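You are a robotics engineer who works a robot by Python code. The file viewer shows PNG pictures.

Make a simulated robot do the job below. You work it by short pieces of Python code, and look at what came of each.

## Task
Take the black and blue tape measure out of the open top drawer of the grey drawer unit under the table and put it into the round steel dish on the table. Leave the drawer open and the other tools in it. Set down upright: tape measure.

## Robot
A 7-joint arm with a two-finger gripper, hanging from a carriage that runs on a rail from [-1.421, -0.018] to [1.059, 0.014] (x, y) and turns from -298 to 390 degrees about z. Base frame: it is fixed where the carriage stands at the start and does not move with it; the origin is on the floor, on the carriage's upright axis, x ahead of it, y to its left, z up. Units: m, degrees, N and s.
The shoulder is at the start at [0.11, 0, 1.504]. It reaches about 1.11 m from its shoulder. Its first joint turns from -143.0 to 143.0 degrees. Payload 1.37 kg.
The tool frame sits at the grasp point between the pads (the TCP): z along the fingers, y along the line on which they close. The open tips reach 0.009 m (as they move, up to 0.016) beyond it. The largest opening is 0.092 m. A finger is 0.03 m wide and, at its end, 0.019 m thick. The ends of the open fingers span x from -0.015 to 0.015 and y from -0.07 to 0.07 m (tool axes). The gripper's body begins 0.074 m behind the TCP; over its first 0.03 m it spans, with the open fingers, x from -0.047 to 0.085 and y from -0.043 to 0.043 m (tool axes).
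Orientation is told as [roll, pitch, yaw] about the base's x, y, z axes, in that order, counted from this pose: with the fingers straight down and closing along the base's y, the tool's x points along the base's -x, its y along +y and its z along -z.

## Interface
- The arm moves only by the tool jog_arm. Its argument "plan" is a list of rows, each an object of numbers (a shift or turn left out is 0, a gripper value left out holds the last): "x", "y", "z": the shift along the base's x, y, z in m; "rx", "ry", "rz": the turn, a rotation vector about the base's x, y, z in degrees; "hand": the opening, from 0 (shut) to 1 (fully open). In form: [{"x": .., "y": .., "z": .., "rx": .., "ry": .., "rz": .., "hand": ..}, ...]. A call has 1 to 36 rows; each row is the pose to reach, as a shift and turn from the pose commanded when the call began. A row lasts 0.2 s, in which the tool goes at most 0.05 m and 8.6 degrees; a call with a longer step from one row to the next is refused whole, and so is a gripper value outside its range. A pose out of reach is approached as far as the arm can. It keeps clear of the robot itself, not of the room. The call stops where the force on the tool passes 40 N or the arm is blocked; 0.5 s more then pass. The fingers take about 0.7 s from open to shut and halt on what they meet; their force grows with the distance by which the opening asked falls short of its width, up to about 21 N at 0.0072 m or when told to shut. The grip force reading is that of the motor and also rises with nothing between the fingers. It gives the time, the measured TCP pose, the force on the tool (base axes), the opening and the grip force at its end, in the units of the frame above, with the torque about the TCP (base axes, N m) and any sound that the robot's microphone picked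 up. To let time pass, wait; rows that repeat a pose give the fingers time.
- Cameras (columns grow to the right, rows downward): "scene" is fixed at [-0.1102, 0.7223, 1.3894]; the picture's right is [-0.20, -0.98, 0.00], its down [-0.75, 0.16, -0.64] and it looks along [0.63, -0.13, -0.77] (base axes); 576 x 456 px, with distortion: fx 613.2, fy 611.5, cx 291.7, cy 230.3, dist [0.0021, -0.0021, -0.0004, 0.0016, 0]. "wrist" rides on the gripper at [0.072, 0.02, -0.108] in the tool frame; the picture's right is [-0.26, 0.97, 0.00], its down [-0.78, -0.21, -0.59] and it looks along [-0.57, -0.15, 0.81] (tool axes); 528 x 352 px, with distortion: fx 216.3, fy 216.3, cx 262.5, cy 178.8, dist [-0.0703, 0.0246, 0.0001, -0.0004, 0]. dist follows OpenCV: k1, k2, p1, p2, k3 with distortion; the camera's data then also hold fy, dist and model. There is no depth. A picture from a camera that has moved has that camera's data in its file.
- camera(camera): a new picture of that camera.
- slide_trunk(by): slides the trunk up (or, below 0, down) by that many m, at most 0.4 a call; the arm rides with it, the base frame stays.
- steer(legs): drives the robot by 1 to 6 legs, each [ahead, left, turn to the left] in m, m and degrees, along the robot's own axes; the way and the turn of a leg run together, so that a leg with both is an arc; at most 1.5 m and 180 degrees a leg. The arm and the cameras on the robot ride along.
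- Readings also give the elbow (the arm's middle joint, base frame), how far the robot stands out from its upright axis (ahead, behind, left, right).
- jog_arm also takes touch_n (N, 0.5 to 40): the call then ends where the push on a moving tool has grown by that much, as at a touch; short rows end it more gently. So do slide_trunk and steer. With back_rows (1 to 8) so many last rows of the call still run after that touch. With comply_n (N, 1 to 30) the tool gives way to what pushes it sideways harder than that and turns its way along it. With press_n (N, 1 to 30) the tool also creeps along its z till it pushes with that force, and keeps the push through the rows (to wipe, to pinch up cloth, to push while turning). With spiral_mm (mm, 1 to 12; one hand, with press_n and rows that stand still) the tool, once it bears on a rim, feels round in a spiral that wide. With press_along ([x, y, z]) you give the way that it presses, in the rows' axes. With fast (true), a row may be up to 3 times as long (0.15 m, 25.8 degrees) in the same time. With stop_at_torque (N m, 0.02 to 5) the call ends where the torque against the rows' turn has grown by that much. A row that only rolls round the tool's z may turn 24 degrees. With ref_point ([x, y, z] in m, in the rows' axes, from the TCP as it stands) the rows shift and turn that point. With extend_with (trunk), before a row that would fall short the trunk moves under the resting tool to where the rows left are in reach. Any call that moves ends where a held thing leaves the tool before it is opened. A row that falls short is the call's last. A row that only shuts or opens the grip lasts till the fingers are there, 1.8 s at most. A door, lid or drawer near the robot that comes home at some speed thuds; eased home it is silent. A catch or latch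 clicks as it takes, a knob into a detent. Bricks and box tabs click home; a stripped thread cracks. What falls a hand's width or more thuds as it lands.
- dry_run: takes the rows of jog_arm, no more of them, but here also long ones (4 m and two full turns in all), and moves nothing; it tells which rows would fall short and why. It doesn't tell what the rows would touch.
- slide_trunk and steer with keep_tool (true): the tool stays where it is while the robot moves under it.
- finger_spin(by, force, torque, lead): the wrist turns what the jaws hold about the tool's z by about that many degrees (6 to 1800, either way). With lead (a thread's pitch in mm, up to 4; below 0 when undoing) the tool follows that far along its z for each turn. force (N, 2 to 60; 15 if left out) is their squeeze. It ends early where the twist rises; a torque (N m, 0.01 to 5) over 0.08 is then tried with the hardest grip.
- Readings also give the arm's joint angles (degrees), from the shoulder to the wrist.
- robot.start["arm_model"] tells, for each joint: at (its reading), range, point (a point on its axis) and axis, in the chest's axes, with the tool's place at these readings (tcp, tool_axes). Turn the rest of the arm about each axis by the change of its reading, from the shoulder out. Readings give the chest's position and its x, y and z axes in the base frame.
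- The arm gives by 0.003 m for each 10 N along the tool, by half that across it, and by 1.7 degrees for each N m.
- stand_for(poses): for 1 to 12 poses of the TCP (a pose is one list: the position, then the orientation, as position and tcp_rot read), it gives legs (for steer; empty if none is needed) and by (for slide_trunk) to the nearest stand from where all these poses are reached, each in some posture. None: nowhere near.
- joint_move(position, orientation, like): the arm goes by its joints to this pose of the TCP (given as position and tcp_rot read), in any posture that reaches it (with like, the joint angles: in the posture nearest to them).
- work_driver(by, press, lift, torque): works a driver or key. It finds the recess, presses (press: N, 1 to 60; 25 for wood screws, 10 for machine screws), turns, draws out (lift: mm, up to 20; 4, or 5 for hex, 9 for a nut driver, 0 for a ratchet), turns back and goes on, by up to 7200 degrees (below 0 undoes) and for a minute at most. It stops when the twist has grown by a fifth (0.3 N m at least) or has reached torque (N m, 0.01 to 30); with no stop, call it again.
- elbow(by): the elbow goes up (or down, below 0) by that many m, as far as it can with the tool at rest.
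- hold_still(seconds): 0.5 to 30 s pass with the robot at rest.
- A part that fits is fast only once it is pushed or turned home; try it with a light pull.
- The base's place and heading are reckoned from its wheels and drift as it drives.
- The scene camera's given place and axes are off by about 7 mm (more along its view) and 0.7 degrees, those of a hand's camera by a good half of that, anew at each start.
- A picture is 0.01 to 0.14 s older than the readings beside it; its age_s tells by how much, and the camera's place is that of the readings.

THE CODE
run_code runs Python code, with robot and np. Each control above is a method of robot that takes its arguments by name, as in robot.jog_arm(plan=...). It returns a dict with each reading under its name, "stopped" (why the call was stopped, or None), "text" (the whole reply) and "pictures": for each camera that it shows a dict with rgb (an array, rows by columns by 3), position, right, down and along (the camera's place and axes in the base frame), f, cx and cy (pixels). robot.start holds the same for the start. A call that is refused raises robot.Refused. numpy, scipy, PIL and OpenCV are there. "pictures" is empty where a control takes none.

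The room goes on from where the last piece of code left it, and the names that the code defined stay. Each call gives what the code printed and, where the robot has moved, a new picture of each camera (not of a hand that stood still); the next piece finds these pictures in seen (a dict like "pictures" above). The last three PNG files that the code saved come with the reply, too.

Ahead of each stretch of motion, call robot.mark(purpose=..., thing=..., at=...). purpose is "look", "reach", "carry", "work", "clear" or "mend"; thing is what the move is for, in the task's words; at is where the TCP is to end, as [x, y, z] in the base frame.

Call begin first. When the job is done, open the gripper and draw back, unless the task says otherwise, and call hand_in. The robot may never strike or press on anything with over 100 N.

Request:
begin()

```text
The code runs in /workdir/runs/start0.
time: 0.0
position: [0.3567, 0.562, 1.0197]
tcp_rot: [0.0, 0.0, -0.1]
force: [-0.6, -0.7, -0.6]
wrist_torque: [-0.02, 0.0, 0.0]
gripper_width: 0.0917
grip_force: 0.0
joint angles: [-19.9, 17.5, -36.0, 11.8, -40.3, -39.0, 66.6]
elbow: [0.2669, 0.3534, 1.2407]
trunk travel left (down, up): [-0.336, 0.245]
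robot x, y, heading: [-0.0022, -0.0039, 0.2]
stands out: [0.418, 0.14, 0.633, 0.1]
chest position: [-0.0001, 0.0002, 1.4179]
chest axes: [[1.0, 0.0, 0.0], [0.0, 1.0, 0.0], [0.0, 0.0, 1.0]]
at 0 s; pictures: scene, wrist
```

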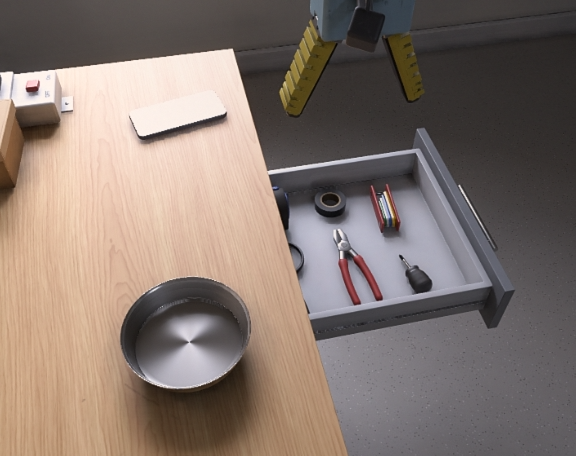

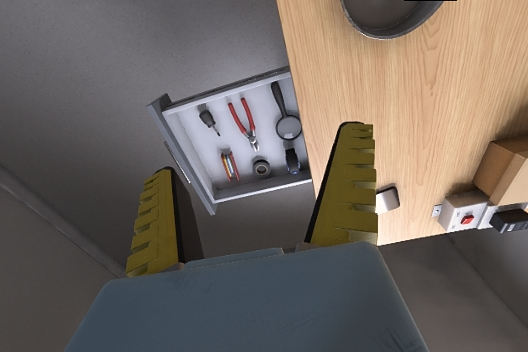

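```python
import cv2, json
from PIL import Image
s=robot.start
print({k:v for k,v in s.items() if k not in('pictures','text')})
for k,p in s['pictures'].items():
    print(k,{a:b for a,b in p.items() if a!='rgb'})
P0=s['pictures']
def crop(p,box,sc,name):
    im=Image.fromarray(np.asarray(p['rgb']).astype(np.uint8)).crop(box)
    im=im.resize((im.width*sc,im.height*sc),Image.BICUBIC); im.save(name)
crop(P0['scene'],(240,120,520,350),4,'a.png')
crop(P0['wrist'],(220,60,340,210),7,'b.png')
```

```text
{'stopped': None, 'time': 0.0, 'position': [0.3567, 0.562, 1.0197], 'tcp_rot': [0.0, 0.0, -0.1], 'force': [-0.6, -0.7, -0.6], 'wrist_torque': [-0.02, 0.0, 0.0], 'gripper_width': 0.0917, 'grip_force': 0.0, 'joint angles': [-19.9, 17.5, -36.0, 11.8, -40.3, -39.0, 66.6], 'elbow': [0.2669, 0.3534, 1.2407], 'trunk travel left (down, up)': [-0.336, 0.245], 'robot x, y, heading': [-0.0022, -0.0039, 0.2], 'stands out': [0.418, 0.14, 0.633, 0.1], 'chest position': [-0.0001, 0.0002, 1.4179], 'chest axes': [[1.0, 0.0, 0.0], [0.0, 1.0, 0.0], [0.0, 0.0, 1.0]], 'arm_model': {'at': [-19.88, 17.54, -35.98, 11.75, -40.33, -38.99, 66.63], 'range': [[-141.0, 141.0], [-24.0, 37.0], [-36.0, 36.0], [-17.0, 37.0], [-164.0, 164.0], [-39.0, 39.0], [-172.0, 172.0]], 'point': [[0.11, 0.0, 0.085], [0.1662, 0.0203, -0.1208], [0.2447, 0.0913, -0.1956], [0.2674, 0.3555, -0.1793], [0.2915, 0.4112, -0.1484], [0.3567, 0.5616, -0.188], [0.3567, 0.5615, -0.248]], 'axis': [[0.0, 0.0, -1.0], [1.0204, -2.8211, 0.0], [-1.1415, -0.4129, -1.5895], [3.2638, -0.1363, -2.3085], [0.3548, 0.8177, 0.4533], [2.7524, -1.1935, -0.0011], [-0.0004, -0.0001, -1.0]], 'slides': [False, False, False, False, False, False, False], 'tcp': [0.3566, 0.5615, -0.401], 'tool_axes': [[-1.0, 0.0013, 0.0004], [0.0013, 1.0, -0.0001], [-0.0004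, -0.0001, -1.0]]}}
scene {'position': array([-0.1102,  0.7223,  1.3894]), 'right': array([-0.2041, -0.9789,  0.    ]), 'down': array([-0.7495,  0.1563, -0.6433]), 'along': array([ 0.6298, -0.1313, -0.7656]), 'f': 613.2, 'cx': 291.7, 'cy': 230.3, 'fy': 611.5, 'dist': array([ 0.0021, -0.0021, -0.0004,  0.0016,  0.    ]), 'model': 'radial', 'age_s': 0.041}
wrist {'position': array([0.2848, 0.582 , 1.1266]), 'right': array([ 2.626e-01,  9.649e-01, -4.000e-04]), 'down': array([ 0.78  , -0.212 ,  0.5889]), 'along': array([ 0.5681, -0.1549, -0.8082]), 'f': 216.3, 'cx': 262.5, 'cy': 178.8, 'fy': 216.3, 'dist': array([-0.0703,  0.0246,  0.0001, -0.0004,  0.    ]), 'model': 'radial', 'age_s': 0.022}
at 0 s; pictures: a.png, b.png
```

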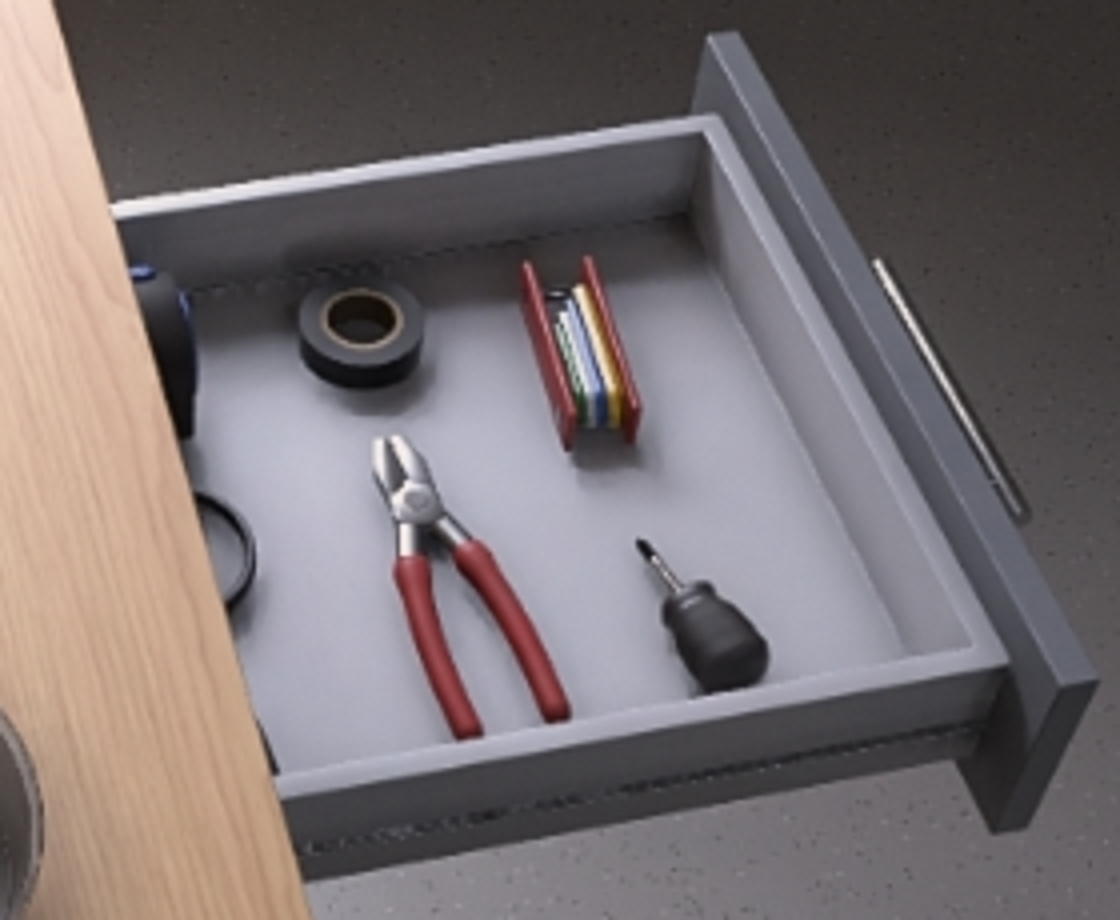

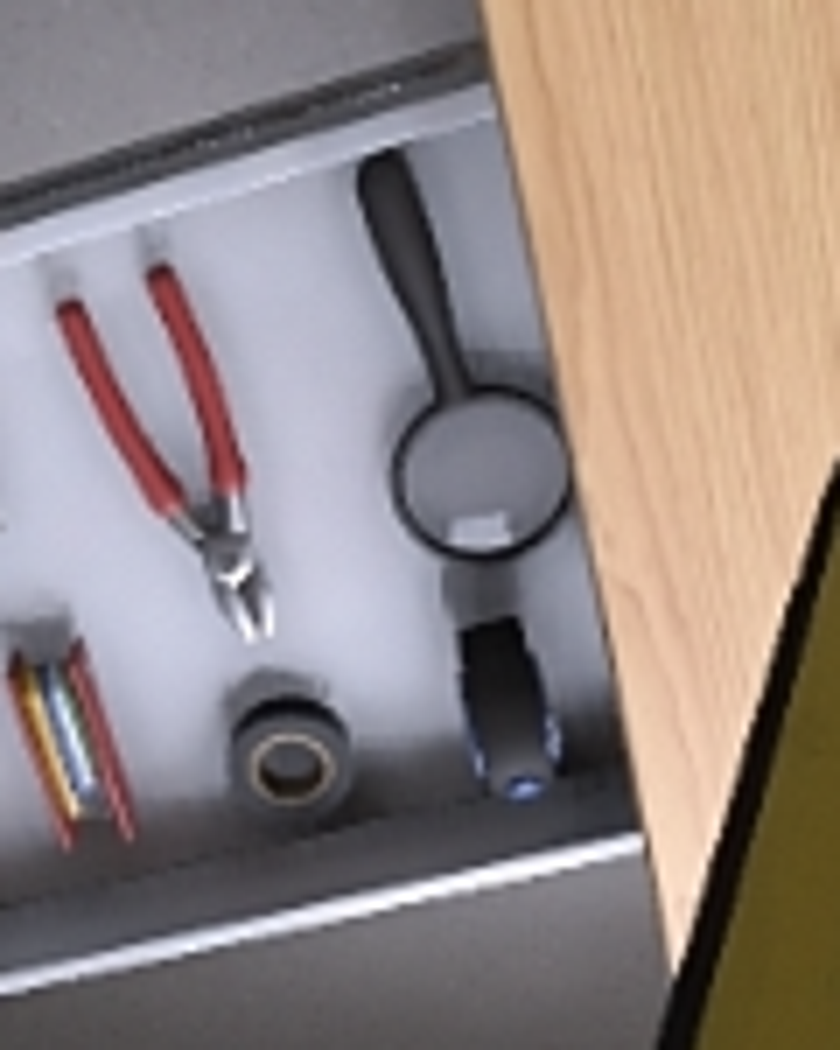

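```python
def ray(p,u,v):
    K=np.array([[p['f'],0,p['cx']],[0,p.get('fy',p['f']),p['cy']],[0,0,1]])
    n=cv2.undistortPoints(np.array([[[u,v]]],float),K,np.array(p['dist'],float))[0,0]
    d=n[0]*np.array(p['right'])+n[1]*np.array(p['down'])+np.array(p['along'])
    return np.array(p['position'],float),d/np.linalg.norm(d)
def proj(p,X):
    X=np.atleast_2d(np.array(X,float))-np.array(p['position'])
    c=np.stack([X@p['right'],X@p['down'],X@p['along']],1)
    K=np.array([[p['f'],0,p['cx']],[0,p.get('fy',p['f']),p['cy']],[0,0,1]])
    return cv2.projectPoints(c,np.zeros(3),np.zeros(3),K,np.array(p['dist'],float))[0][:,0]
def tri(*obs):
    A=np.zeros((3,3));b=np.zeros(3);R=[]
    for p,u,v in obs:
        o,d=ray(p,u,v);M=np.eye(3)-np.outer(d,d);A+=M;b+=M@o;R.append((o,M))
    X=np.linalg.solve(A,b)
    return X.round(4),[round(float(np.linalg.norm(M@(X-o))),4) for o,M in R]
def onz(p,u,v,z):
    o,d=ray(p,u,v);return (o+d*(z-o[2])/d[2]).round(4)
S=P0['scene'];W=P0['wrist']
sa=lambda x,y:(S,240+(x+.5)/4-.5,120+(y+.5)/4-.5)
wb=lambda x,y:(W,220+(x+.5)/7-.5,60+(y+.5)/7-.5)
print('tape roll top',tri(sa(362,318),wb(292,768)))
print('pivot',tri(sa(417,499),wb(232,560)))
print('plier handle L',tri(sa(467,733),wb(160,272)))
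print('plier handle R',tri(sa(556,716),wb(68,305)))
print('blue button',tri(sa(143,272),wb(524,787)))
print('hex far R',tri(sa(588,260),wb(68,846)))
print('hex far L',tri(sa(528,264),wb(130,838)))
crop(S,(0,0,576,456),2,'a.png')
crop(W,(130,0,528,260),3,'b.png')
```

```text
tape roll top (array([0.6948, 0.4708, 0.4869]), [0.0049, 0.0049])
pivot (array([0.5739, 0.4751, 0.4909]), [0.0045, 0.0045])
plier handle L (array([0.44  , 0.4867, 0.4955]), [0.0064, 0.0064])
plier handle R (array([0.4429, 0.4454, 0.4928]), [0.0065, 0.0065])
blue button (array([0.7097, 0.5807, 0.5269]), [0.0035, 0.0035])
hex far R (array([0.6975, 0.3526, 0.5044]), [0.0063, 0.0063])
hex far L (array([0.7067, 0.3813, 0.497 ]), [0.0053, 0.0053])
at 0 s; pictures: a.png, b.png
```

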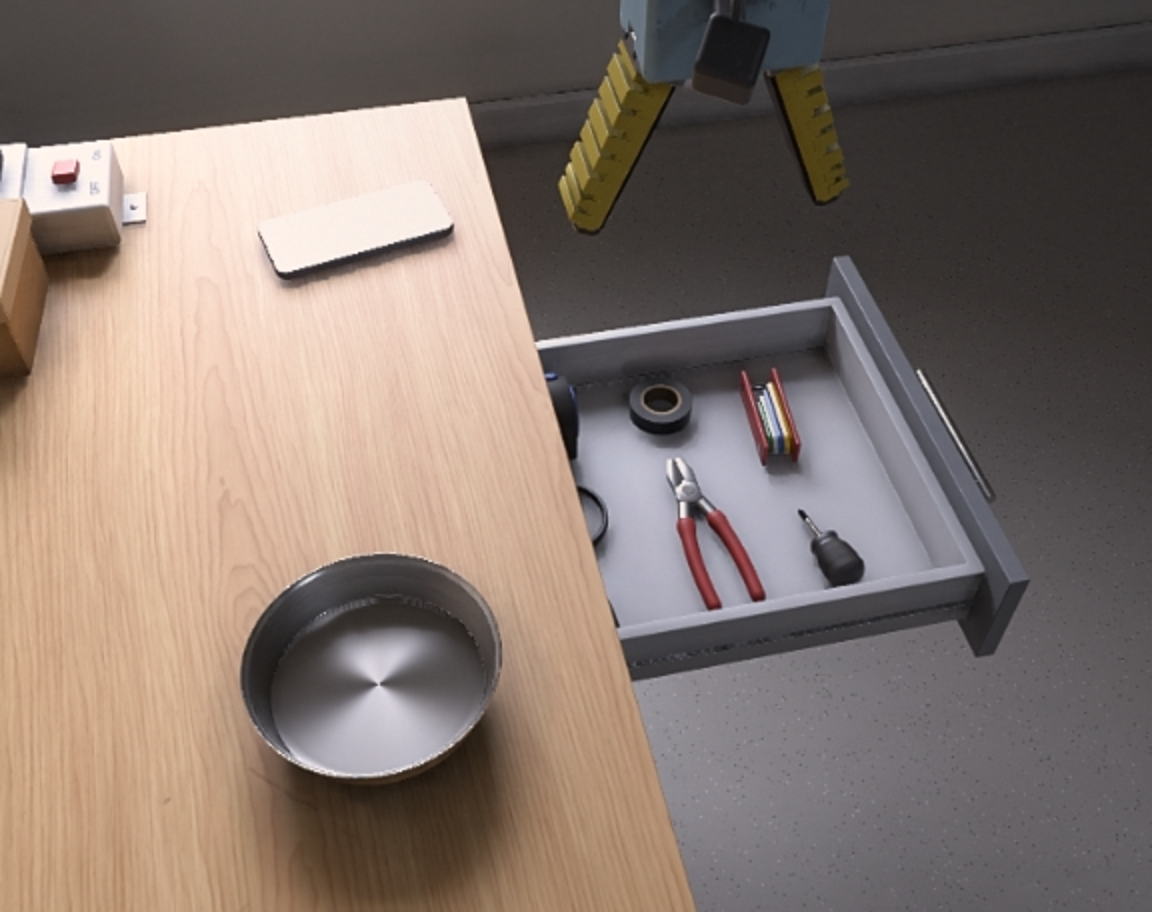

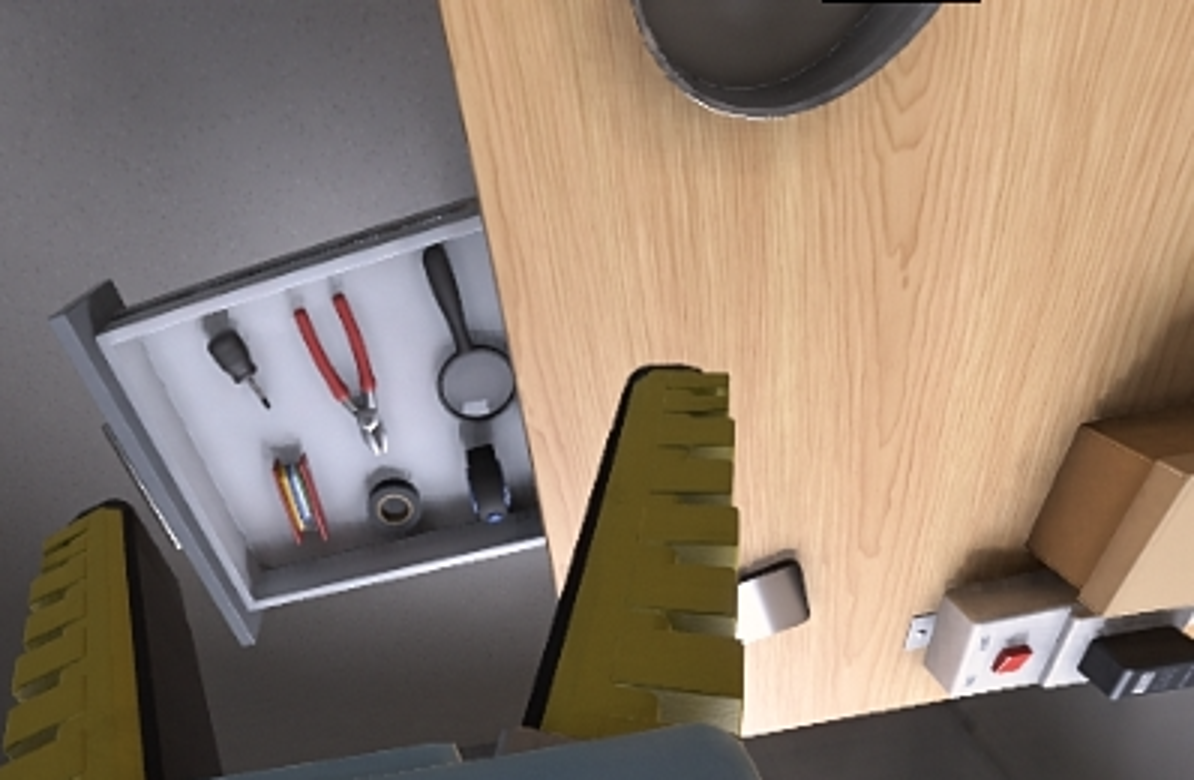

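```python
s2=lambda x,y:(S,(x+.5)/2-.5,(y+.5)/2-.5)
w3=lambda x,y:(W,130+(x+.5)/3-.5,(y+.5)/3-.5)
print('screw tab',tri(s2(134,207),w3(920,632)))
print('red sw',tri(s2(65,168),w3(1012,660)))
print('front top near outer',tri(sa(1097,680),w3(50,317)))
print('front top far outer',tri(sa(738,32),w3(242,644)))
print('rim far-front corner',tri(sa(706,130),w3(252,602)))
print('rim near-front corner',tri(sa(974,645),w3(112,345)))
print('screwdriver tip',tri(sa(640,541),w3(269,407)))
def plane(a,b):
    o,d=ray(*a);_,e=ray(*b);n=np.cross(d,e);n/=np.linalg.norm(n);return n,n@o
n1,c1=plane(s2(467,100),s2(694,908));n2,c2=plane(w3(439,2),w3(556,595))
for x in(.2,.4,.6,.7,.8):
    print(x,np.linalg.solve([n1[1:],n2[1:]],[c1-n1[0]*x,c2-n2[0]*x]))
for z in (.7,.72,.74,.76,.78):
    print(z,onz(*s2(467,100),z),onz(*s2(694,908),z),onz(*w3(439,2),z),onz(*w3(556,595),z),'dish',onz(*s2(378,684),z))
```

```text
screw tab (array([0.7897, 0.9271, 0.7272]), [0.0012, 0.0012])
red sw (array([0.7851, 0.9684, 0.7766]), [0.0016, 0.0016])
front top near outer (array([0.3665, 0.2548, 0.5759]), [0.0049, 0.0049])
front top far outer (array([0.7601, 0.2675, 0.5889]), [0.0055, 0.0055])
rim far-front corner (array([0.7313, 0.2868, 0.5524]), [0.0065, 0.0065])
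rim near-front corner (array([0.4099, 0.2806, 0.548 ]), [0.0058, 0.0058])
screwdriver tip (array([0.5305, 0.3785, 0.4904]), [0.006, 0.006])
0.2 [0.61089491 0.69423675]
0.4 [0.6135217  0.69381923]
0.6 [0.61614849 0.69340172]
0.7 [0.61746189 0.69319296]
0.8 [0.61877528 0.6929842 ]
0.7 [0.9322 0.6217 0.7   ] [0.1224 0.6108 0.7   ] [0.2574 0.6112 0.7   ] [0.6809 0.6167 0.7   ] dish [0.3016 0.7705 0.7   ]
0.72 [0.902  0.6246 0.72  ] [0.1157 0.614  0.72  ] [0.2587 0.6099 0.72  ] [0.6623 0.6151 0.72  ] dish [0.2897 0.7691 0.72  ]
0.74 [0.8718 0.6276 0.74  ] [0.1089 0.6173 0.74  ] [0.26   0.6085 0.74  ] [0.6437 0.6135 0.74  ] dish [0.2777 0.7677 0.74  ]
0.76 [0.8415 0.6305 0.76  ] [0.1022 0.6205 0.76  ] [0.2613 0.6071 0.76  ] [0.6252 0.6119 0.76  ] dish [0.2658 0.7663 0.76  ]
0.78 [0.8113 0.6334 0.78  ] [0.0954 0.6237 0.78  ] [0.2625 0.6058 0.78  ] [0.6066 0.6102 0.78  ] dish [0.2538 0.7649 0.78  ]
at 0 s; pictures: none, as the robot has not moved
```

```python
from scipy.spatial.transform import Rotation as Rot
poses=[[0.68,0.58,0.505,12,0,0],[0.66,0.52,0.68,12,0,0],[0.66,0.52,0.86,12,0,0],[0.29,0.77,0.87,12,0,0],[0.29,0.77,0.76,12,0,0],[0.29,0.77,0.76,0,0,0]]
r=robot.stand_for(poses=poses);print(r['text'] if isinstance(r,dict) else r)
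r=robot.stand_for(poses=poses[:1]);print(r['text'] if isinstance(r,dict) else r)
r=robot.dry_run(plan=[dict(x=.3,y=-.06,z=-.2,rx=12),dict(x=.3,y=-.04,z=-.34,rx=12),dict(x=.325,y=.02,z=-.515,rx=12)]);print(r['text'])
ims=[robot.camera(camera='wrist')['pictures']['wrist']['rgb'].astype(float) for i in range(6)]
Wm=dict(W);Wm['rgb']=np.clip(255*(np.mean(ims,0)/255)**0.6,0,255)
crop(Wm,(270,130,320,190),16,'b.png')
ims=[robot.camera(camera='scene')['pictures']['scene']['rgb'].astype(float) for i in range(6)]
Sm=dict(S);Sm['rgb']=np.clip(255*(np.mean(ims,0)/255)**0.6,0,255)
crop(Sm,(255,165,325,250),12,'a.png')
```

```text
legs: [[0.2874, 0.0037, 0.0], [0.0, 0.0, 60.0]]
by: -0.2
legs: [[0.4374, 0.0056, 0.0], [0.0, 0.0, 15.0]]
by: -0.3
would fall short: row 1, 2, 3 (row 1: the arm can't take that pose from this posture; short by 0.065 m and 3.0 degrees; no clear posture reaches the last pose from here; with extend_with the robot looks for a place from which the rows are in reach)
at 0 s; pictures: scene, wrist, b.png, a.png
```

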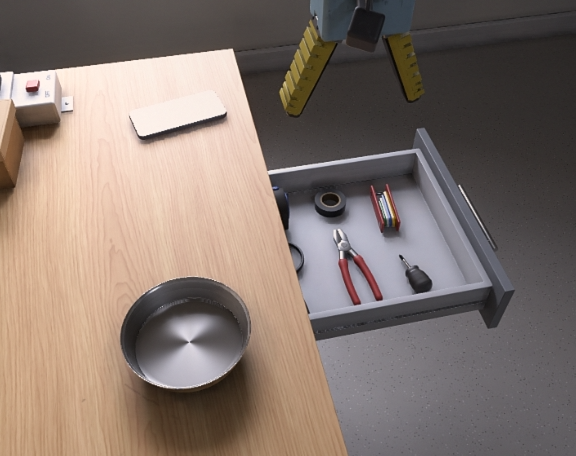

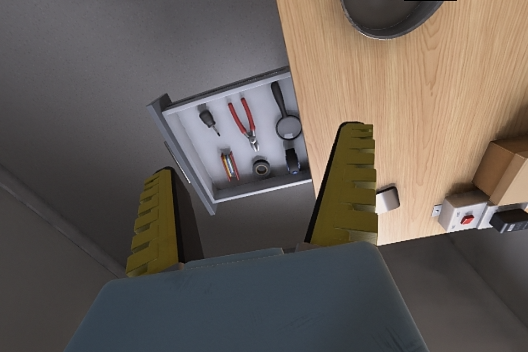

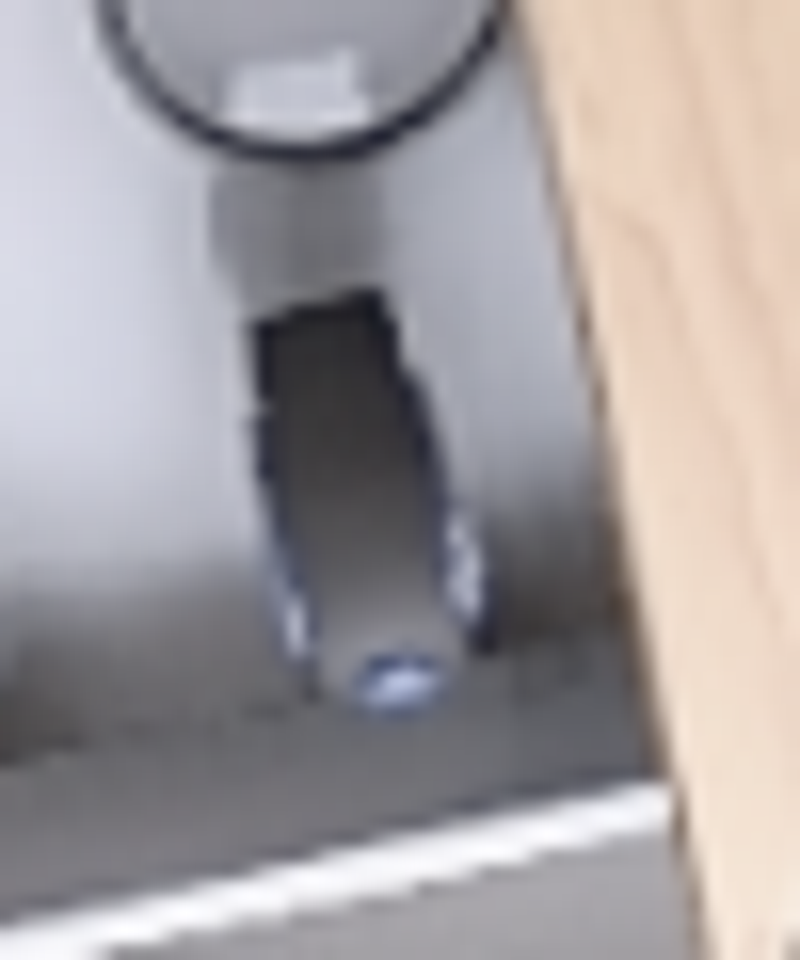

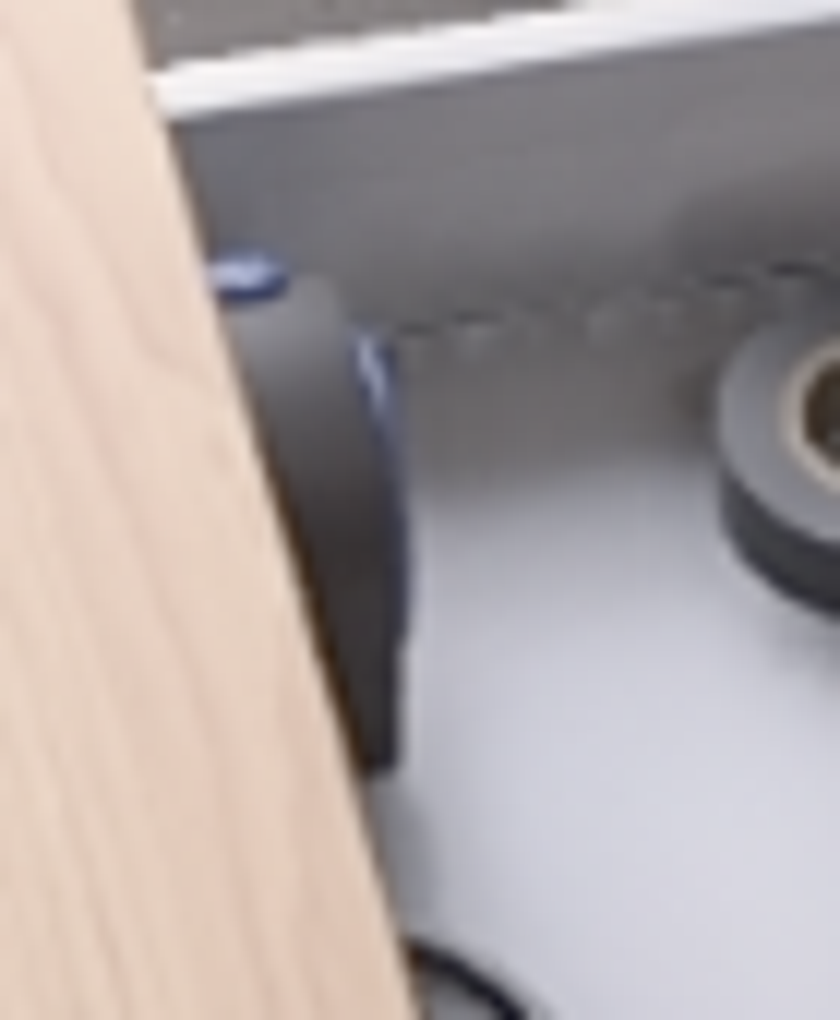

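```python
from scipy.optimize import least_squares
AM=s['arm_model'];q0=np.array(AM['at']);PT=np.array(AM['point']);AX=np.array(AM['axis']);RG=np.array(AM['range'])
def fk(q,chest=(0,0,1.4179),head=0):
    R=Rot.from_euler('z',head,degrees=True).as_matrix();t=np.array(chest,float);pts=[]
    for i in range(7):
        pts.append(R@PT[i]+t)
        Ri=Rot.from_rotvec(AX[i]*np.radians(q[i]-q0[i])).as_matrix()
        t=t+R@(PT[i]-Ri@PT[i]);R=R@Ri
    return R@np.array(AM['tcp'])+t,R@np.array(AM['tool_axes']).T,np.array(pts)
R0=np.diag([-1.,1,-1])
def Rt(rpy):return Rot.from_euler('xyz',rpy,degrees=True).as_matrix()@R0
def ik(pose,chest,head,qs):
    def f(q):
        p,R,_=fk(q,chest,head)
        return np.r_[(p-pose[:3])*100,Rot.from_matrix(R@Rt(pose[3:]).T).as_rotvec()*30,(q-qs)*np.linalg.norm(AX,axis=1)*1e-3]
    r=least_squares(f,np.clip(qs,RG[:,0]+.01,RG[:,1]-.01),bounds=(RG[:,0],RG[:,1]))
    return r.x,np.linalg.norm(r.fun[:3])/100
np.set_printoptions(precision=3,suppress=True,linewidth=160)
for ch,h in [((.29,0,1.218),60),((.35,0,1.218),60),((.35,0,1.218),75),((.33,0,1.218),0),((.38,0,1.19),90)]:
    print(ch,h);q=q0.copy()
    for ps in [[.65,.55,.85,0,0,0],[.68,.58,.505,9,0,0],[.66,.52,.85,9,0,0],[.29,.77,.85,9,0,0],[.29,.77,.76,9,0,0],[.29,.77,.76,0,0,0]]:
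        q,e=ik(np.array(ps),ch,h,q);print('  ',ps,q.round(0),round(e,4),fk(q,ch,h)[2][3])
def onx(p,u,v,x):
    o,d=ray(p,u,v);return (o+d*(x-o[0])/d[0]).round(4)
for n,pt in dict(Lbase=(674,86),Ltip=(600,228),Rbase=(776,74),Rtip=(819,203),Lout=(559,185),Loutbase=(624,40),Rout=(848,184)).items():
    print(n,onx(*s2(*pt),.342)-np.array(s['position']))
```

```text
(0.29, 0, 1.218) 60
   [0.65, 0.55, 0.85, 0, 0, 0] [ 59.  32. -36.  -2.   6. -27.  72.] 0.0 [0.594 0.379 1.198]
   [0.68, 0.58, 0.505, 9, 0, 0] [ 20.  13.  -6.  10.  -3. -24.  47.] 0.014 [0.562 0.394 0.861]
   [0.66, 0.52, 0.85, 9, 0, 0] [ 10.  34.   4. -12.   6. -16.  38.] 0.0 [0.602 0.408 1.263]
   [0.29, 0.77, 0.85, 9, 0, 0] [-26.  29.  -4.   1.  -1. -28.  94.] 0.0 [0.302 0.536 1.162]
   [0.29, 0.77, 0.76, 9, 0, 0] [-25.  25.  -4.   3.  -3. -27.  94.] 0.0 [0.302 0.542 1.081]
   [0.29, 0.77, 0.76, 0, 0, 0] [-23.  22.  -7.  10.  -5. -35.  93.] 0.0107 [0.303 0.535 1.021]
(0.35, 0, 1.218) 60
   [0.65, 0.55, 0.85, 0, 0, 0] [ 53.  35. -36.  -6.  14. -24.  74.] 0.0 [0.606 0.401 1.225]
   [0.68, 0.58, 0.505, 9, 0, 0] [ 25.  14. -12.   6. -14. -21.  57.] 0.0 [0.614 0.418 0.887]
   [0.66, 0.52, 0.85, 9, 0, 0] [ 22.  35.  -9. -15.  17. -13.  44.] 0.0 [0.635 0.428 1.276]
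   [0.29, 0.77, 0.85, 9, 0, 0] [-25.  29.  -9.   3.  -3. -29. 102.] 0.0 [0.329 0.534 1.149]
   [0.29, 0.77, 0.76, 9, 0, 0] [-26.  24.  -8.   5.  -6. -29. 101.] 0.0 [0.325 0.536 1.064]
   [0.29, 0.77, 0.76, 0, 0, 0] [-28.  22.  -7.  10.  -5. -35.  98.] 0.0156 [0.325 0.529 1.021]
(0.35, 0, 1.218) 75
   [0.65, 0.55, 0.85, 0, 0, 0] [ 37.  12. -36.  27. -85. -39.  17.] 0.0419 [0.398 0.476 0.979]
   [0.68, 0.58, 0.505, 9, 0, 0] [ 42.  11. -12.  12. -15. -26.  48.] 0.0 [0.565 0.4   0.841]
   [0.66, 0.52, 0.85, 9, 0, 0] [ 51.  36. -18. -14.  22. -14.  43.] 0.0 [0.624 0.419 1.272]
   [0.29, 0.77, 0.85, 9, 0, 0] [ -2.  29. -12.   0.  -3. -27. 102.] 0.0 [0.328 0.543 1.168]
   [0.29, 0.77, 0.76, 9, 0, 0] [ -4.  25. -11.   2.  -7. -26. 102.] 0.0 [0.324 0.55  1.091]
   [0.29, 0.77, 0.76, 0, 0, 0] [-11.  22.  -7.  10.  -5. -36.  96.] 0.0058 [0.314 0.543 1.02 ]
(0.33, 0, 1.218) 0
   [0.65, 0.55, 0.85, 0, 0, 0] [-15.  27. -36.   3.  -9. -33.  85.] 0.0 [0.632 0.341 1.143]
   [0.68, 0.58, 0.505, 9, 0, 0] [-53.  14.  -6.  10.  -4. -24.  61.] 0.0368 [0.586 0.345 0.869]
   [0.66, 0.52, 0.85, 9, 0, 0] [-60.  34.  -0. -10.   6. -18.  57.] 0.0 [0.61  0.378 1.251]
   [0.29, 0.77, 0.85, 9, 0, 0] [-90.  25.  -7.  10.  -5. -33. 100.] 0.0543 [0.345 0.438 1.073]
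   [0.29, 0.77, 0.76, 9, 0, 0] [-90.  22.  -7.  10.  -7. -30. 100.] 0.0637 [0.345 0.431 1.022]
   [0.29, 0.77, 0.76, 0, 0, 0] [-89.  22.  -6.  10.  -5. -33.  99.] 0.0836 [0.35  0.433 1.027]
(0.38, 0, 1.19) 90
   [0.65, 0.55, 0.85, 0, 0, 0] [ 49.  13. -36.  28. -89. -39.  14.] 0.0476 [0.386 0.484 0.96 ]
   [0.68, 0.58, 0.505, 9, 0, 0] [ 65.   8. -20.  16. -29. -29.  41.] 0.0 [0.537 0.404 0.813]
   [0.66, 0.52, 0.85, 9, 0, 0] [ 49.  13. -36.  31. -90. -39.   3.] 0.0425 [0.385 0.486 0.964]
   [0.29, 0.77, 0.85, 9, 0, 0] [ 32.  21. -31.  13. -30. -39.  98.] 0.0 [0.323 0.516 1.034]
   [0.29, 0.77, 0.76, 9, 0, 0] [ 28.  18. -28.  13. -33. -36.  97.] 0.0 [0.315 0.514 0.984]
   [0.29, 0.77, 0.76, 0, 0, 0] [  5.  23.  -7.  10.  -6. -37.  97.] 0.0001 [0.315 0.549 1.008]
Lbase [-0.015  0.026  0.065]
Ltip [-0.015  0.058 -0.008]
Rbase [-0.015 -0.02   0.065]
Rtip [-0.015 -0.052 -0.011]
Lout [-0.015  0.078  0.02 ]
Loutbase [-0.015  0.049  0.09 ]
Rout [-0.015 -0.065 -0.001]
at 0 s; pictures: none, as the robot has not moved
```

```python
def sim(keys,n=12):
    q=q0.copy();prev=np.array([.3567,.562,1.017,0,0,0,0,1.4179,0])
    for k in keys:
        k=np.array(k,float);em=0
        for a in np.linspace(0,1,n+1)[1:]:
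            c=prev+(k-prev)*a
            q,e=ik(c[:6],(c[6],0.013*c[6],c[7]),c[8],q);em=max(em,e)
        print('  ',k,q.round(0),round(em,4),fk(q,(c[6],0,c[7]),c[8])[2][3]);prev=k
tail=[[.665,.53,.64,8,0,0,.32,1.2,72],[.685,.578,.50,8,0,0,.32,1.2,72],[.66,.53,.84,8,0,0,.32,1.2,72],[.29,.77,.86,8,0,0,.32,1.2,72],[.29,.77,.755,8,0,0,.32,1.2,72],[.29,.77,.755,0,0,0,.32,1.2,72]]
print('B');sim([[.677,.566,1.017,0,0,0,.32,1.418,0],[.677,.566,1.017,0,0,0,.32,1.418,72],[.677,.566,.8,0,0,0,.32,1.2,72]]+tail)
print('D');sim([[.677,.566,1.017,0,0,0,.32,1.418,0],[.665,.53,.858,8,0,0,.32,1.418,0],[.665,.53,.858,8,0,0,.32,1.418,72]]+tail)
```

```text
B
   [0.677 0.566 1.017 0.    0.    0.    0.32  1.418 0.   ] [-20.  18. -36.  12. -40. -39.  67.] 0.0 [0.588 0.356 1.239]
   [ 0.677  0.566  1.017  0.     0.     0.     0.32   1.418 72.   ] [ 68.  30. -33.  -2.  -1. -27.  71.] 0.0133 [0.62  0.398 1.372]
   [ 0.677  0.566  0.8    0.     0.     0.     0.32   1.2   72.   ] [ 68.  30. -33.  -2.  -1. -27.  71.] 0.0 [0.619 0.397 1.155]
   [ 0.665  0.53   0.64   8.     0.     0.     0.32   1.2   72.   ] [ 68.  22. -31.  -6. -24. -17.  77.] 0.0 [0.647 0.39  1.048]
   [ 0.685  0.578  0.5    8.     0.     0.     0.32   1.2   72.   ] [ 35.  13.  -8.  10.  -6. -25.  48.] 0.0 [0.577 0.405 0.85 ]
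   [ 0.66  0.53  0.84  8.    0.    0.    0.32  1.2  72.  ] [ 48.  36. -17. -12.  18. -16.  45.] 0.0 [0.607 0.413 1.253]
   [ 0.29  0.77  0.86  8.    0.    0.    0.32  1.2  72.  ] [ -0.  31. -14.   0.  -1. -28. 101.] 0.0 [0.324 0.538 1.17 ]
   [ 0.29   0.77   0.755  8.     0.     0.     0.32   1.2   72.   ] [ -2.  26. -13.   2.  -7. -26. 100.] 0.0 [0.321 0.549 1.087]
   [ 0.29   0.77   0.755  0.     0.     0.     0.32   1.2   72.   ] [-12.  22.  -7.  10.  -5. -36.  94.] 0.0006 [0.306 0.545 1.01 ]
D
   [0.677 0.566 1.017 0.    0.    0.    0.32  1.418 0.   ] [-20.  18. -36.  12. -40. -39.  67.] 0.0 [0.588 0.356 1.239]
   [0.665 0.53  0.858 8.    0.    0.    0.32  1.418 0.   ] [-24.   7. -35.  17. -57. -33.  45.] 0.0007 [0.516 0.339 1.129]
   [ 0.665  0.53   0.858  8.     0.     0.     0.32   1.418 72.   ] [ 50.   6. -31.  25. -57. -37.  16.] 0.0 [0.452 0.429 1.095]
   [ 0.665  0.53   0.64   8.     0.     0.     0.32   1.2   72.   ] [ 50.   6. -31.  25. -57. -37.  16.] 0.0 [0.452 0.429 0.877]
   [ 0.685  0.578  0.5    8.     0.     0.     0.32   1.2   72.   ] [ 35.  13.  -8.  11.  -6. -26.  47.] 0.0 [0.573 0.403 0.844]
   [ 0.66  0.53  0.84  8.    0.    0.    0.32  1.2  72.  ] [ 38.  12. -36.  29. -82. -39.   9.] 0.0417 [0.399 0.473 0.963]
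   [ 0.29  0.77  0.86  8.    0.    0.    0.32  1.2  72.  ] [ 15.  28. -25.   4.  -7. -32. 106.] 0.0405 [0.347 0.527 1.131]
   [ 0.29   0.77   0.755  8.     0.     0.     0.32   1.2   72.   ] [ 10.  24. -22.   5. -15. -29. 104.] 0.0 [0.336 0.536 1.058]
   [ 0.29   0.77   0.755  0.     0.     0.     0.32   1.2   72.   ] [-12.  22.  -7.  10.  -5. -36.  94.] 0.0006 [0.306 0.545 1.01 ]
at 0 s; pictures: none, as the robot has not moved
```

```python
def show(r):
    print({k:r.get(k) for k in ('stopped','time','position','tcp_rot','force','wrist_torque','gripper_width','grip_force','joint angles','elbow','robot x, y, heading','chest position')})
robot.mark(purpose='reach',thing='tape measure',at=[0.685,0.578,0.505])
r=robot.steer(legs=[[0.345,0.0044,0]]);show(r)
W1=robot.camera(camera='wrist')['pictures']['wrist']
print(robot.dry_run(plan=[dict(x=-.015,y=-.06,z=-.12,rx=8)])['text'])
crop(W1,(130,0,400,180),4,'b.png')
```

```text
{'stopped': None, 'time': 2.5, 'position': [0.6961, 0.5684, 1.0182], 'tcp_rot': [0.0, 0.1, 0.3], 'force': [0.1, -0.6, 0.6], 'wrist_torque': [0.0, 0.01, 0.0], 'gripper_width': 0.0917, 'grip_force': 0.1, 'joint angles': [-19.9, 17.5, -36.0, 11.8, -40.3, -39.0, 66.6], 'elbow': [0.6111, 0.3599, 1.2389], 'robot x, y, heading': [0.3453, 0.0037, 0.5], 'chest position': [0.3448, 0.0045, 1.4186]}
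every row is in reach
at 2 s; pictures: scene, wrist, b.png
```

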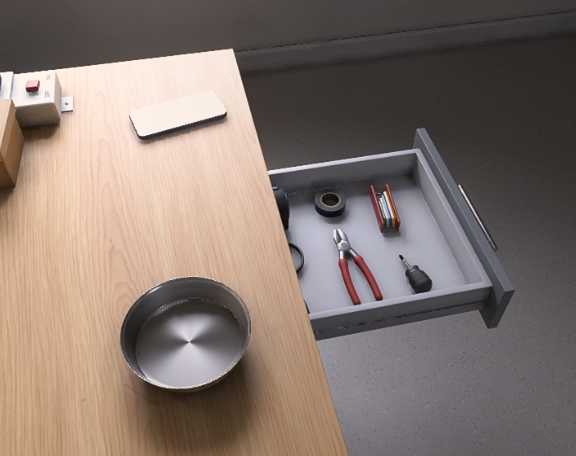

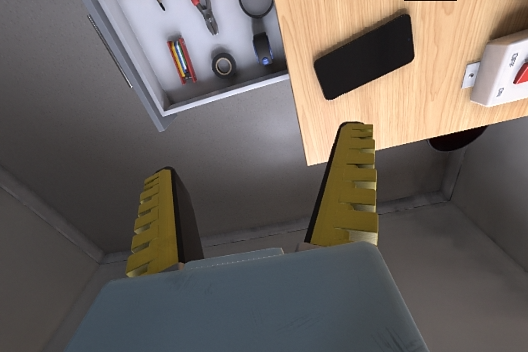

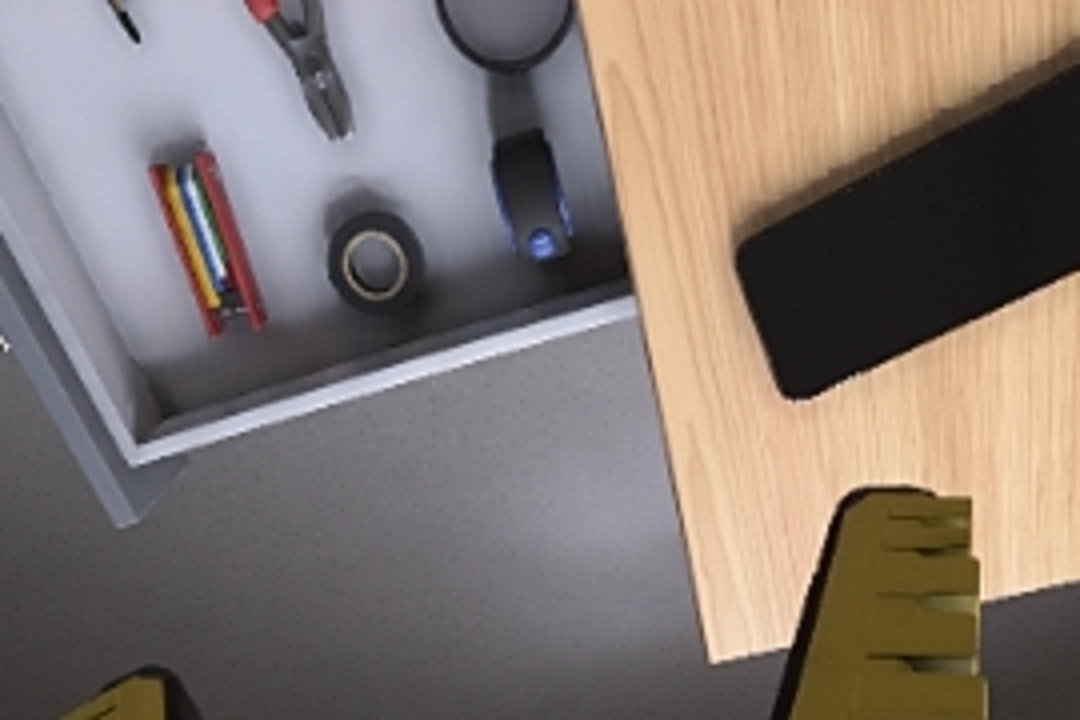

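```python
w1=lambda x,y:(W1,130+(x+.5)/4-.5,(y+.5)/4-.5)
print('button',tri(w1(542,243),wb(524,787)),'roll',tri(w1(375,264),wb(292,768)),'tab',tri((W1,471,75),w3(920,632)),'corner',tri(w1(709,663),s2(467,99)))
last=r
def path(pts,rots,hands,step=.045,astep=7,ease=True):
    """pts: shifts from now (polyline, rounded), rots: rotvec at each, hands: at each"""
    pts=np.array(pts,float);rots=np.array(rots,float)
    seg=np.maximum(np.linalg.norm(np.diff(pts,axis=0),axis=1)/step,np.linalg.norm(np.diff(rots,axis=0),axis=1)/astep)
    c=np.r_[0,np.cumsum(seg)];n=int(np.ceil(c[-1]))+(1 if ease else 0)
    w=np.ones(n)
    if ease and n>2:w[0]=w[-1]=.5
    t=np.cumsum(w)/w.sum()*c[-1];rows=[]
    for a in t:
        v=[np.interp(a,c,k) for k in np.c_[pts,rots].T]
        d=dict(zip(['x','y','z','rx','ry','rz'],map(float,v)))
        if hands is not None:d['hand']=float(np.interp(a,c,hands))
        rows.append(d)
    return rows
def rel(pos,rpy):
    return np.array(pos)-np.array(last['position']),Rot.from_matrix(Rt(rpy)@Rt(last['tcp_rot']).T).as_rotvec(degrees=True)
d,rv=rel([.685,.52,.895],[8,0,0])
last=robot.jog_arm(plan=path([[0,0,0],d],[[0,0,0],rv],[1,.72]));show(last);W2=last['pictures'].get('wrist')
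last=robot.steer(legs=[[0,0,78]],keep_tool=True);show(last);print(last['text'])
```

```text
button (array([0.695, 0.577, 0.544]), [0.0012, 0.0012]) roll (array([0.684, 0.467, 0.501]), [0.0016, 0.0016]) tab (array([0.778, 0.919, 0.735]), [0.0003, 0.0003]) corner (array([0.903, 0.621, 0.719]), [0.0036, 0.0036])
{'stopped': None, 'time': 4.4, 'position': [0.6877, 0.5223, 0.8938], 'tcp_rot': [8.0, -0.2, 0.1], 'force': [-0.4, -0.1, 0.3], 'wrist_torque': [0.0, -0.01, -0.03], 'gripper_width': 0.0663, 'grip_force': 2.0, 'joint angles': [-36.2, 8.3, -29.4, 20.9, -50.6, -35.2, 44.3], 'elbow': [0.5259, 0.3265, 1.1256], 'robot x, y, heading': [0.3444, 0.002, 0.7], 'chest position': [0.3453, 0.0046, 1.4185]}
{'stopped': None, 'time': 15.7, 'position': [0.6919, 0.5177, 0.8947], 'tcp_rot': [7.7, -0.1, -0.2], 'force': [0.6, 0.1, 0.0], 'wrist_torque': [0.0, 0.0, 0.02], 'gripper_width': 0.0663, 'grip_force': 1.7, 'joint angles': [42.4, 7.1, -21.8, 26.4, -41.0, -39.6, 27.4], 'elbow': [0.4961, 0.3892, 1.0954], 'robot x, y, heading': [0.3472, 0.0019, 78.0], 'chest position': [0.3448, 0.0042, 1.4187]}
time: 15.7
position: [0.6919, 0.5177, 0.8947]
tcp_rot: [7.7, -0.1, -0.2]
force: [0.6, 0.1, 0.0]
wrist_torque: [0.0, 0.0, 0.02]
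gripper_width: 0.0663
grip_force: 1.7
joint angles: [42.4, 7.1, -21.8, 26.4, -41.0, -39.6, 27.4]
elbow: [0.4961, 0.3892, 1.0954]
trunk travel left (down, up): [-0.336, 0.245]
robot x, y, heading: [0.3472, 0.0019, 78.0]
stands out: [0.63, 0.14, 0.12, 0.308]
chest position: [0.3448, 0.0042, 1.4187]
chest axes: [[0.2097, 0.9778, 0.0], [-0.9778, 0.2097, -0.0001], [0.0, 0.0, 1.0]]
at 16 s; pictures: scene, wrist
```

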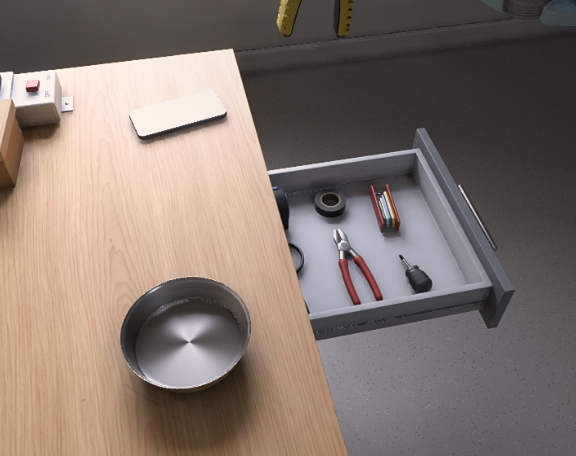

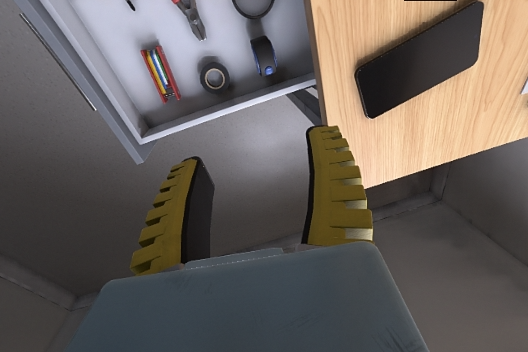

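```python
W3=seen['wrist']
last=robot.slide_trunk(by=-0.245);show(last)
W4=robot.camera(camera='wrist')['pictures']['wrist'];S4=robot.camera(camera='scene')['pictures']['scene']
def bright(p,g=.65):
    q=dict(p);q['rgb']=255*(p['rgb']/255.)**g;return q
crop(bright(W4),(180,0,400,170),5,'b.png')
crop(bright(S4),(200,0,480,260),4,'a.png')
```

```text
{'stopped': None, 'time': 19.1, 'position': [0.6921, 0.5173, 0.6494], 'tcp_rot': [7.7, -0.1, -0.2], 'force': [-0.7, 0.1, -0.6], 'wrist_torque': [0.01, 0.0, 0.01], 'gripper_width': 0.0663, 'grip_force': 1.9, 'joint angles': [42.3, 7.1, -21.7, 26.5, -41.0, -39.7, 27.3], 'elbow': [0.4945, 0.3892, 0.8461], 'robot x, y, heading': [0.3472, 0.0019, 78.0], 'chest position': [0.3446, 0.005, 1.1741]}
at 19 s; pictures: scene, wrist, b.png, a.png
```

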